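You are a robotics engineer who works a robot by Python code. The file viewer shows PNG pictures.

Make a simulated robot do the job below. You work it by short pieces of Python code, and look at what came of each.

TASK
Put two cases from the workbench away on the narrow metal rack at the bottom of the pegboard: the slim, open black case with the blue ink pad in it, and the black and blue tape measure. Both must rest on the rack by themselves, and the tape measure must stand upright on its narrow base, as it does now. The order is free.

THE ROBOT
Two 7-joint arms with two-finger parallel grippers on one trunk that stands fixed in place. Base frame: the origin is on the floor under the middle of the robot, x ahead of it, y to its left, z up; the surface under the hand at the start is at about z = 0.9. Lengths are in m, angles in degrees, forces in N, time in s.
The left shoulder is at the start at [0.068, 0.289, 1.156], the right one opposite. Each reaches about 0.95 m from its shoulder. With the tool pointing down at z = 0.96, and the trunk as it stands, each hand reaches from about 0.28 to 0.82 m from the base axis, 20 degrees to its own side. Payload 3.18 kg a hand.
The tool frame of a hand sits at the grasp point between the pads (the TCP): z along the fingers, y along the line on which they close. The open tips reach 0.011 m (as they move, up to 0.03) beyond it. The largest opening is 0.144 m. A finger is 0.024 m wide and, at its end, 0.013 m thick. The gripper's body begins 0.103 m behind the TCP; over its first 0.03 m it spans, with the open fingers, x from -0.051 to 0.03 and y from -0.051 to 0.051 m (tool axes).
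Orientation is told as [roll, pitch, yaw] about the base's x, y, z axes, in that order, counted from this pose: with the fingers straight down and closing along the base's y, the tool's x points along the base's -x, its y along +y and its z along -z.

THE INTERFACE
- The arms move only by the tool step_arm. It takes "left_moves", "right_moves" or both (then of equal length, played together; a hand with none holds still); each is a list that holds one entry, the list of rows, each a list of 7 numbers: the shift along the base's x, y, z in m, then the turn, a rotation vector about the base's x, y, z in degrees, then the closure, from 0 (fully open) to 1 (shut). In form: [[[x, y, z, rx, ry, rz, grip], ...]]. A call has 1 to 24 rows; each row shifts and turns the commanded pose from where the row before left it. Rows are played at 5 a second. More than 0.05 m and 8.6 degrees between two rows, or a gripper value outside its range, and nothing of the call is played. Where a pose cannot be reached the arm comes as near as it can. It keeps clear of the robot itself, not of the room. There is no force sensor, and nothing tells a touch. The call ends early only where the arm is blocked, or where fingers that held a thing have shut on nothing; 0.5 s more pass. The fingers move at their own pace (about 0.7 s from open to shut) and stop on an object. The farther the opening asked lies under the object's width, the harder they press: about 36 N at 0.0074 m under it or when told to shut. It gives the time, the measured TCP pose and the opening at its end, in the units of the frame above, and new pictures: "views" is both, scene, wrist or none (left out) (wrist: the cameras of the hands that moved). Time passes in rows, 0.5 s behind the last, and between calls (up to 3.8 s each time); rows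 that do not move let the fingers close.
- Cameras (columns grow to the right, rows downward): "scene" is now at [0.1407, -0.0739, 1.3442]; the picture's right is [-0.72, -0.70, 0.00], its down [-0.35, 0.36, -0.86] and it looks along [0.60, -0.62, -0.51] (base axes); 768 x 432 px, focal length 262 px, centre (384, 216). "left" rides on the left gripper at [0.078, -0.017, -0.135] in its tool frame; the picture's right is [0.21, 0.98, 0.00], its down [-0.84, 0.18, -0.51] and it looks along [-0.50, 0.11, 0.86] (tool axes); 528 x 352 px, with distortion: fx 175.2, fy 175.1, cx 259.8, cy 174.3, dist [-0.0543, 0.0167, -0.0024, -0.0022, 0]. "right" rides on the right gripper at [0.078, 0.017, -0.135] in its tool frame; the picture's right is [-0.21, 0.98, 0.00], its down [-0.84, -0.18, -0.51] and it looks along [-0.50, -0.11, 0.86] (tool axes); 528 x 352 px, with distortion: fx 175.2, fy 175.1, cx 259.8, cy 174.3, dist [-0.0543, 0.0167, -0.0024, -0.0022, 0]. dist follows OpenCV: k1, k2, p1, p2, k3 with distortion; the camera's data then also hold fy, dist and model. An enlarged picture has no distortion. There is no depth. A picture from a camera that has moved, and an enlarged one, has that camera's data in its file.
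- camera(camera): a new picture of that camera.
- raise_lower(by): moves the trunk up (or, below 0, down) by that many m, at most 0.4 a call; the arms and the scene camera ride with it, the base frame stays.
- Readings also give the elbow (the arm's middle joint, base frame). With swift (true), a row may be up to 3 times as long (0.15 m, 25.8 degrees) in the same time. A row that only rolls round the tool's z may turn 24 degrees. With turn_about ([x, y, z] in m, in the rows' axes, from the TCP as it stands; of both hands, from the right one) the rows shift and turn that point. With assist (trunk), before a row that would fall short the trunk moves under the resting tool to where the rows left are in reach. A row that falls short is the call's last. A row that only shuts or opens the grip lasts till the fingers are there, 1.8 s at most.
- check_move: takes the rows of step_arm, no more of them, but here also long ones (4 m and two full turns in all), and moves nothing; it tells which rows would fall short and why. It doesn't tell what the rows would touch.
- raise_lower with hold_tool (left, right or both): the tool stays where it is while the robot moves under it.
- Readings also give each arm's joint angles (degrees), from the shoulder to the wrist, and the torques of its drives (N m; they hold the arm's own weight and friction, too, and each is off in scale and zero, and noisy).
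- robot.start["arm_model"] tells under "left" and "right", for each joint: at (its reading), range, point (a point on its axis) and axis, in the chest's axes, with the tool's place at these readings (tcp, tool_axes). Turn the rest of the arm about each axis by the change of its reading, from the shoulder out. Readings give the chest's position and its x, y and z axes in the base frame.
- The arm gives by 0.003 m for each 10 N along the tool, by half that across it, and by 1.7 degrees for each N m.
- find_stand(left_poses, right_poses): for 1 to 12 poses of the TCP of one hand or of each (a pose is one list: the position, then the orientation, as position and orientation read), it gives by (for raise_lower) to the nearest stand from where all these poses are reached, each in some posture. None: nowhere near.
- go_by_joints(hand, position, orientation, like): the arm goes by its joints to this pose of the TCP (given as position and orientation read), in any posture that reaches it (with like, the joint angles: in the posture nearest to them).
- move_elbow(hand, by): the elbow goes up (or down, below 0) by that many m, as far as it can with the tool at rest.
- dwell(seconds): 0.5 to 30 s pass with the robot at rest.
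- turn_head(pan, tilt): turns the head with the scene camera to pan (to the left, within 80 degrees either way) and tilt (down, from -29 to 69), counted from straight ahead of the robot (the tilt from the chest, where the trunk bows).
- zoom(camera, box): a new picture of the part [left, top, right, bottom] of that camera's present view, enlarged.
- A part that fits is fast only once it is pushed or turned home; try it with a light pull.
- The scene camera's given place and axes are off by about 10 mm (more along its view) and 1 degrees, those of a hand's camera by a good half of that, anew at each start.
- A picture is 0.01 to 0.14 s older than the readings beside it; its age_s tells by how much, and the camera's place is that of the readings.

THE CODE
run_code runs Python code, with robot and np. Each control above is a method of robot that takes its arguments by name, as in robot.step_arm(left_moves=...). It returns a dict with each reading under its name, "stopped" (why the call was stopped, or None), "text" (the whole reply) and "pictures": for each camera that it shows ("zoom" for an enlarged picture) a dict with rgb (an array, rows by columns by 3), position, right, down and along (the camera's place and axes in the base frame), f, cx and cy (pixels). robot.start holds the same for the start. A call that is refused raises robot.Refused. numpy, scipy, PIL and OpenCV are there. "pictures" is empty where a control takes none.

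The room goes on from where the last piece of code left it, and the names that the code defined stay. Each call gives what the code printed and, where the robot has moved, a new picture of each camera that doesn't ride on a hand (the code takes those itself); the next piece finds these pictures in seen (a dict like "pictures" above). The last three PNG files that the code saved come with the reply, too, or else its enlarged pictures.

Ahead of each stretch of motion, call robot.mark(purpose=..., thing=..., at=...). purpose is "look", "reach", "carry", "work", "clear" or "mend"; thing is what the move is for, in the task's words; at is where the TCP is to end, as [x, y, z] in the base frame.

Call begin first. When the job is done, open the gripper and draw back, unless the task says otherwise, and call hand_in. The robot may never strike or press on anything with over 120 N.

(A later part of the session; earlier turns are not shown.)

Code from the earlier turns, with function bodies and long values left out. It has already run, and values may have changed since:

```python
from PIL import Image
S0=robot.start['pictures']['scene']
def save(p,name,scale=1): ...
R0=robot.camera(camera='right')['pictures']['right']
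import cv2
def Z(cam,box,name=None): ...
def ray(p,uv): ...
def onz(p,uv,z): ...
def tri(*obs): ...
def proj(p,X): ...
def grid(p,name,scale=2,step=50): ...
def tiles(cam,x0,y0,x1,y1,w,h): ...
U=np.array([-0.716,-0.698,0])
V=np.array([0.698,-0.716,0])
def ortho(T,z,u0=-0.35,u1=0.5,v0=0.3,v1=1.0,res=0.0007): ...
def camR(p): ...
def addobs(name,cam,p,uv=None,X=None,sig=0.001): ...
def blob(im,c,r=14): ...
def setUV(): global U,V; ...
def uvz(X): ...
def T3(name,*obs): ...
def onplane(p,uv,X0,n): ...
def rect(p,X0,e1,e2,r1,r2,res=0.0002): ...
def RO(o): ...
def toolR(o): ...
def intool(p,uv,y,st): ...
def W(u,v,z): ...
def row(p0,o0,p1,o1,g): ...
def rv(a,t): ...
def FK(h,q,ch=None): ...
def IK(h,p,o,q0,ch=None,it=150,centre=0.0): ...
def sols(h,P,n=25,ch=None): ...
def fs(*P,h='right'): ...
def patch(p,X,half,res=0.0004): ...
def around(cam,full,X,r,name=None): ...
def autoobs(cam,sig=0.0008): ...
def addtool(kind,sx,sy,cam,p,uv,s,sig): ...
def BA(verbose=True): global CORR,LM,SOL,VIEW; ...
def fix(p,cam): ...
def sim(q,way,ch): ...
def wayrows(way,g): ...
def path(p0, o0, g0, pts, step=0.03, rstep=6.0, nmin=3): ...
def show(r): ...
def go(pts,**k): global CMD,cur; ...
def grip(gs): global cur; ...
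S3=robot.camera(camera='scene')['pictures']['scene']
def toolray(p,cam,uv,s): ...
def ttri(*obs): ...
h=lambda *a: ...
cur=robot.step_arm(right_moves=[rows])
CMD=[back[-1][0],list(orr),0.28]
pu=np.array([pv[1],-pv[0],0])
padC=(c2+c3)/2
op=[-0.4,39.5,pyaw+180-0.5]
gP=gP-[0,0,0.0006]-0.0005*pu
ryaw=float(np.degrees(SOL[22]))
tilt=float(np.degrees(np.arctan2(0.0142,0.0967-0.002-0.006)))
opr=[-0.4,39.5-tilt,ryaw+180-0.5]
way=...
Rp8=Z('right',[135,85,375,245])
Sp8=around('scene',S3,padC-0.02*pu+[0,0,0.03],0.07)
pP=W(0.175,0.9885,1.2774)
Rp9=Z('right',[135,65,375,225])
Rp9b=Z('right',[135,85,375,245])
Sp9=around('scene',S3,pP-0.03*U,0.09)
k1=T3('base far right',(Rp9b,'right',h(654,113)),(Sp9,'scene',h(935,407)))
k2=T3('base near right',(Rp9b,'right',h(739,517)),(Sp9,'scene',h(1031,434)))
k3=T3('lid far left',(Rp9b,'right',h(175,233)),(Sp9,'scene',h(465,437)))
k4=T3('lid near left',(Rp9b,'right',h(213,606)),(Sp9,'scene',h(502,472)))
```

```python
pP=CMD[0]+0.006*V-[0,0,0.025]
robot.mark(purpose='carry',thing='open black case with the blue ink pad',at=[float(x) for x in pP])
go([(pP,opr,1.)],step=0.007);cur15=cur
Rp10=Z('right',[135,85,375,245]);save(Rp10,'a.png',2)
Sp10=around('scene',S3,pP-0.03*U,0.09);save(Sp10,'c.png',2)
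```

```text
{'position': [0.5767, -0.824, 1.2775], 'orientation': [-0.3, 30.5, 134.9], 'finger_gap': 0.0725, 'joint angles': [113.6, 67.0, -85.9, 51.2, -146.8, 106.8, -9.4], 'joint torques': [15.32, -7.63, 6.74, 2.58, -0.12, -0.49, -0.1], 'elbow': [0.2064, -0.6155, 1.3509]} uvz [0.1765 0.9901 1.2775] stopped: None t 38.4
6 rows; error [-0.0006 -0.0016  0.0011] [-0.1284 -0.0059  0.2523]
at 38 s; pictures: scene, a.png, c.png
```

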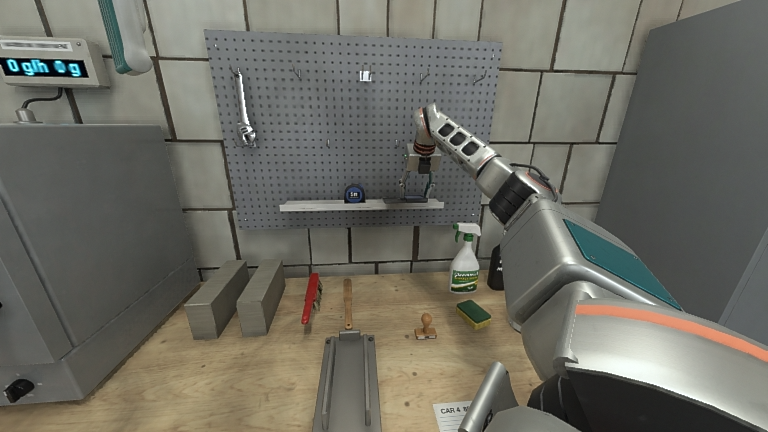

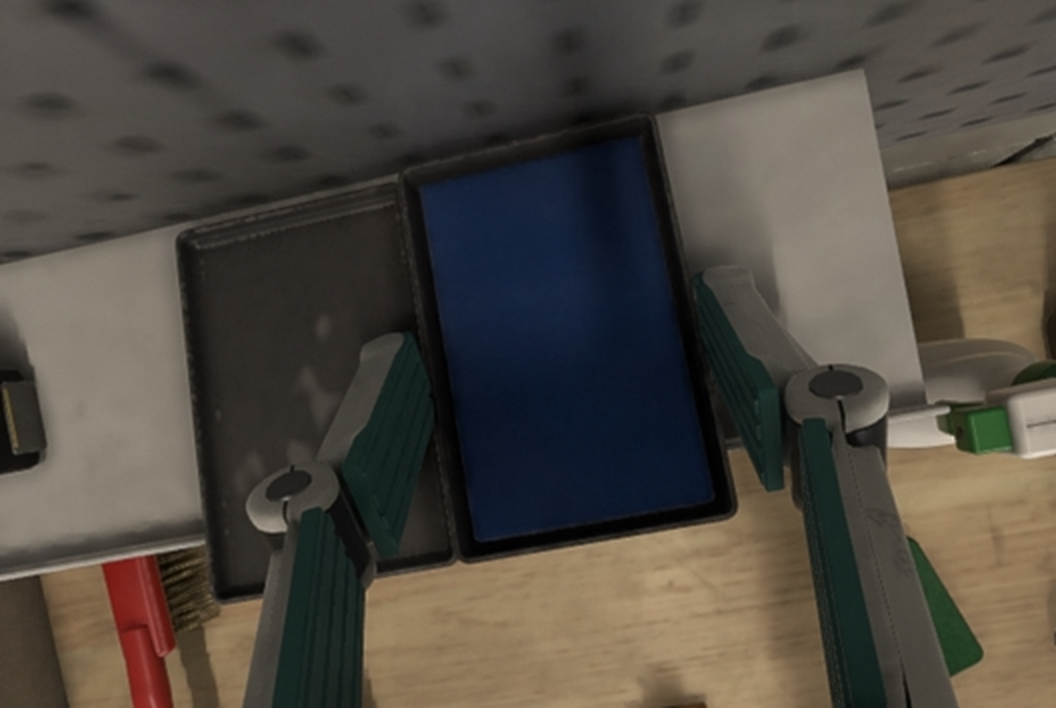

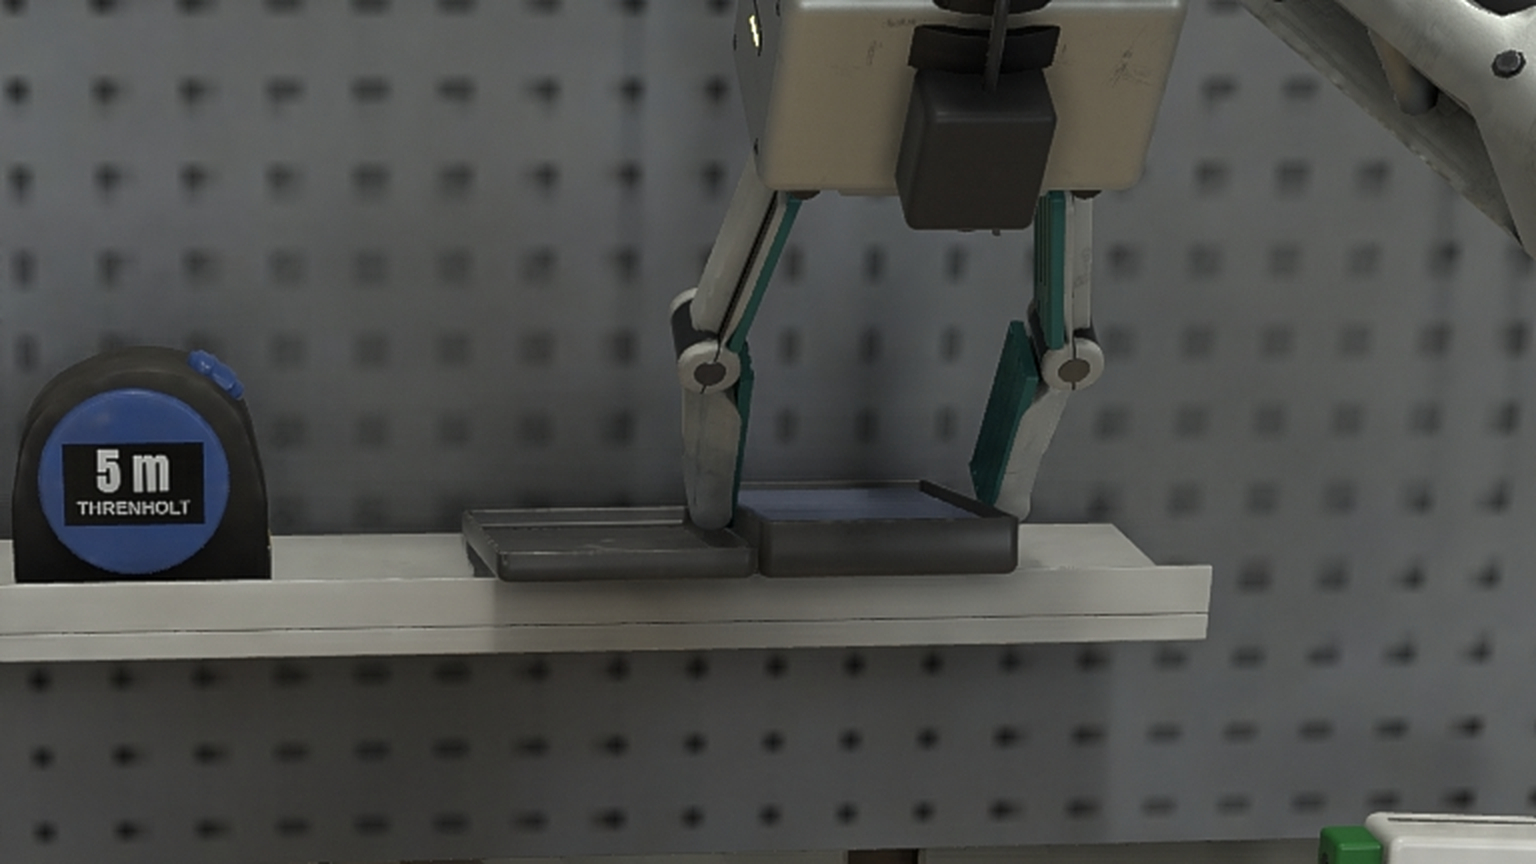

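```python
back=[(pP-0.015*V+[0,0,0.035],opr,0.3),(pP-0.15*V+[0,0,0.075],opr,0.0)]
robot.mark(purpose='clear',thing='open black case with the blue ink pad',at=[float(x) for x in back[-1][0]])
rows=[[0,0,0,0,0,0,0.34]]+path(CMD[0],CMD[1],0.34,back,step=0.028)
c=robot.check_move(right_moves=[rows])['text'];print(c)
if 'every row' in c:
    cur=robot.step_arm(right_moves=[rows]);CMD=[back[-1][0],list(opr),0.];show(cur)
R9=robot.camera(camera='right')['pictures']['right'];save(R9,'a.png',2)
Sf=Z('scene',[325,165,455,235]);save(Sf,'c.png',2)
```

```text
every row is in reach
{'position': [0.4714, -0.717, 1.3519], 'orientation': [-0.2, 30.5, 134.9], 'finger_gap': 0.1436, 'joint angles': [139.7, 79.1, -100.6, 86.9, -159.8, 137.5, -10.0], 'joint torques': [11.25, -15.34, 8.04, 0.29, -0.26, -0.56, -0.12], 'elbow': [0.1172, -0.6364, 1.3549]} uvz [0.1751 0.84   1.3519] stopped: None t 41.1
at 41 s; pictures: scene, a.png, c.png
```

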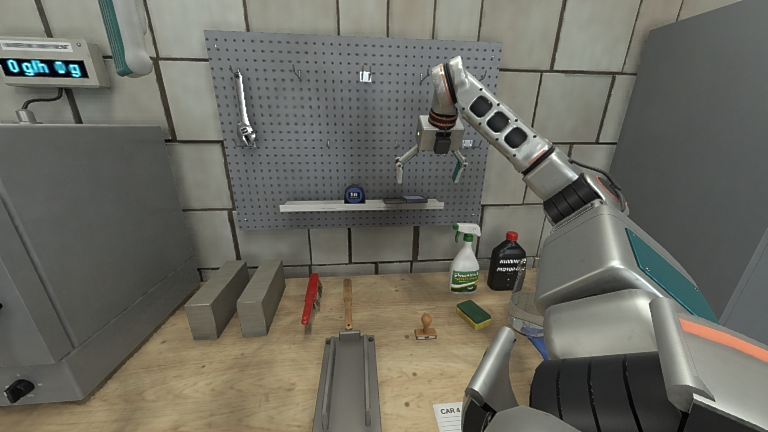

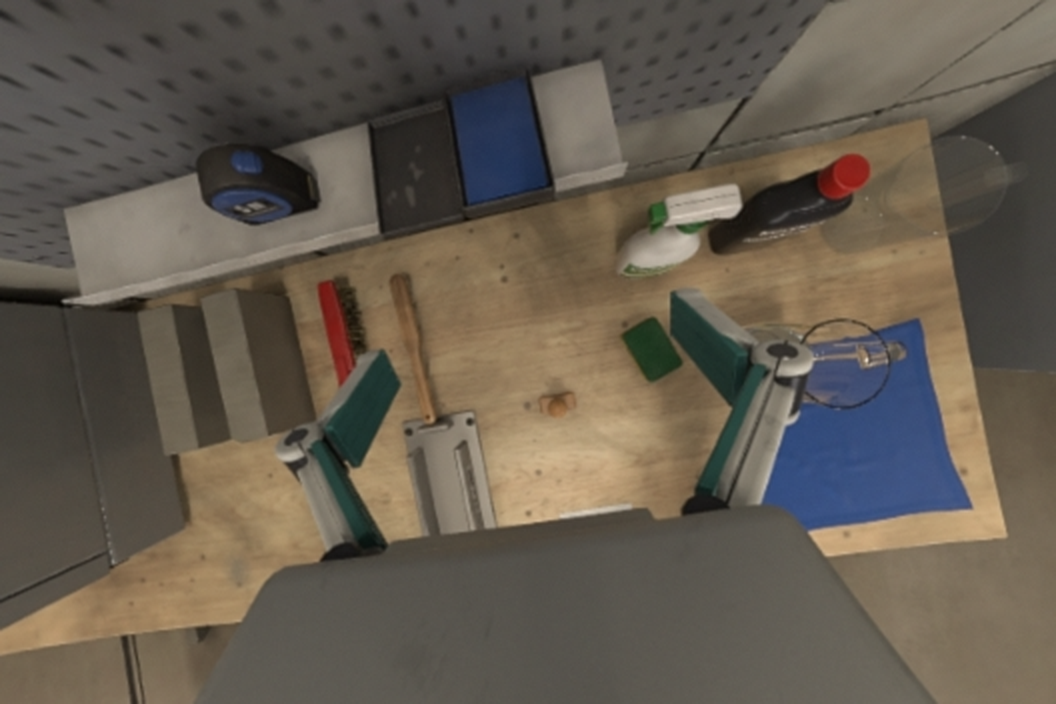

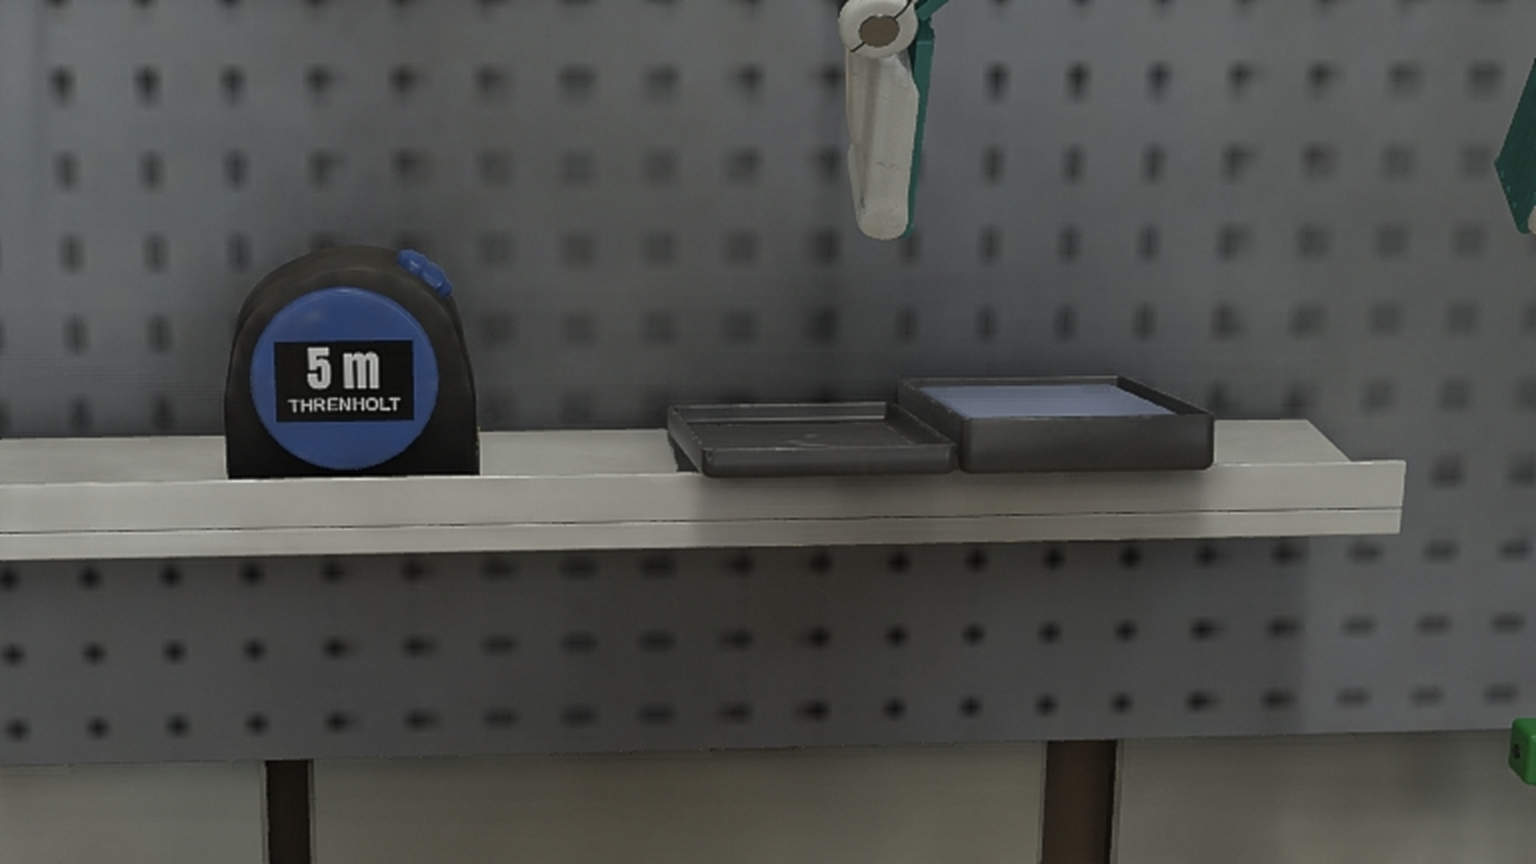

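```python
def warp(p,cam,z=0.902,res=0.0015):
    q=fix(p,cam);us=np.arange(-0.55,1.0,res);vs=np.arange(1.1,0.35,-res);P=us[None,:,None]*U+vs[:,None,None]*V+np.array([0,0,z])
    uv=proj(q,P.reshape(-1,3)).astype(np.float32);return cv2.remap(np.asarray(p['rgb']).astype(np.uint8),uv[0].reshape(P.shape[:2]),uv[1].reshape(P.shape[:2]),cv2.INTER_CUBIC)
S9=robot.camera(camera='scene')['pictures']['scene']
Image.fromarray(np.vstack([warp(R0,'right'),warp(R9,'right')])).save('a.png')
Image.fromarray(np.vstack([warp(S0,'scene'),warp(S9,'scene')])).save('b.png')
```

```text
at 41 s; pictures: a.png, b.png
```

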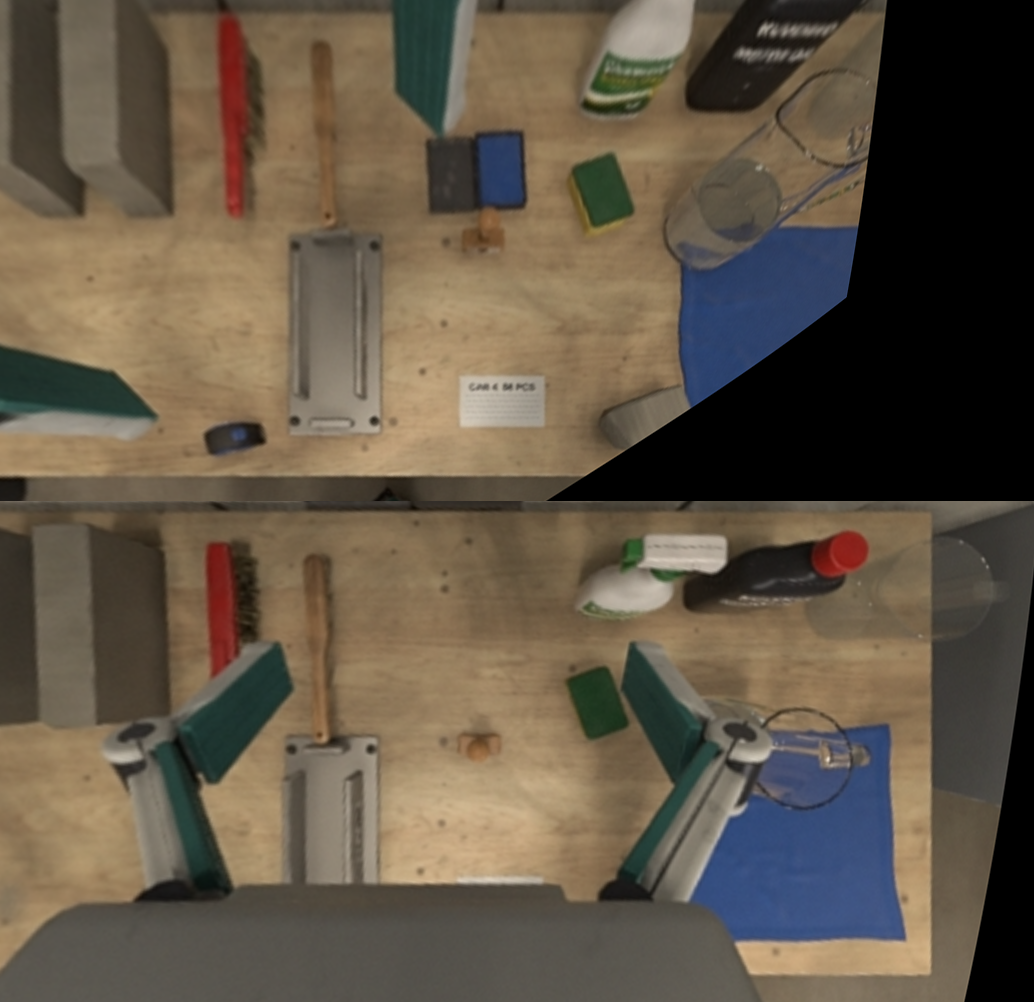

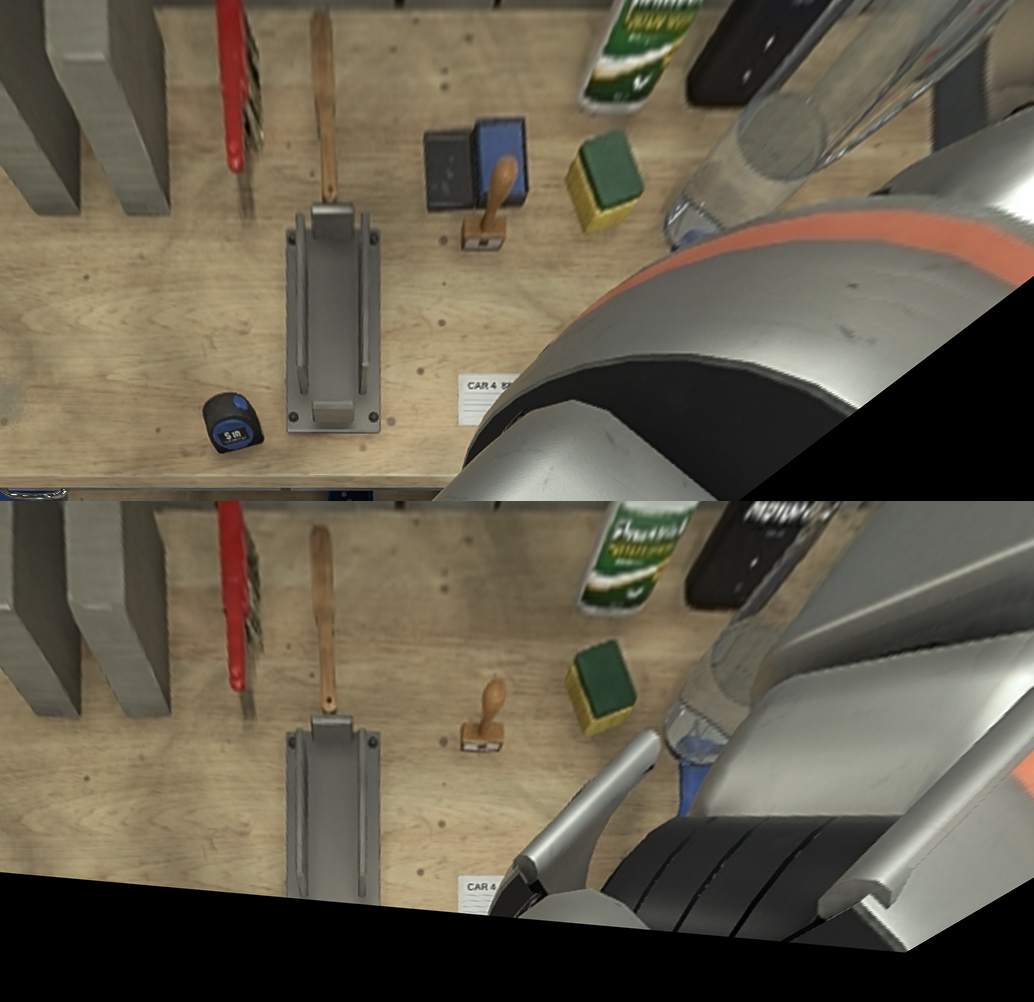

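Request:
hand_in()

```text
Handed in.
```

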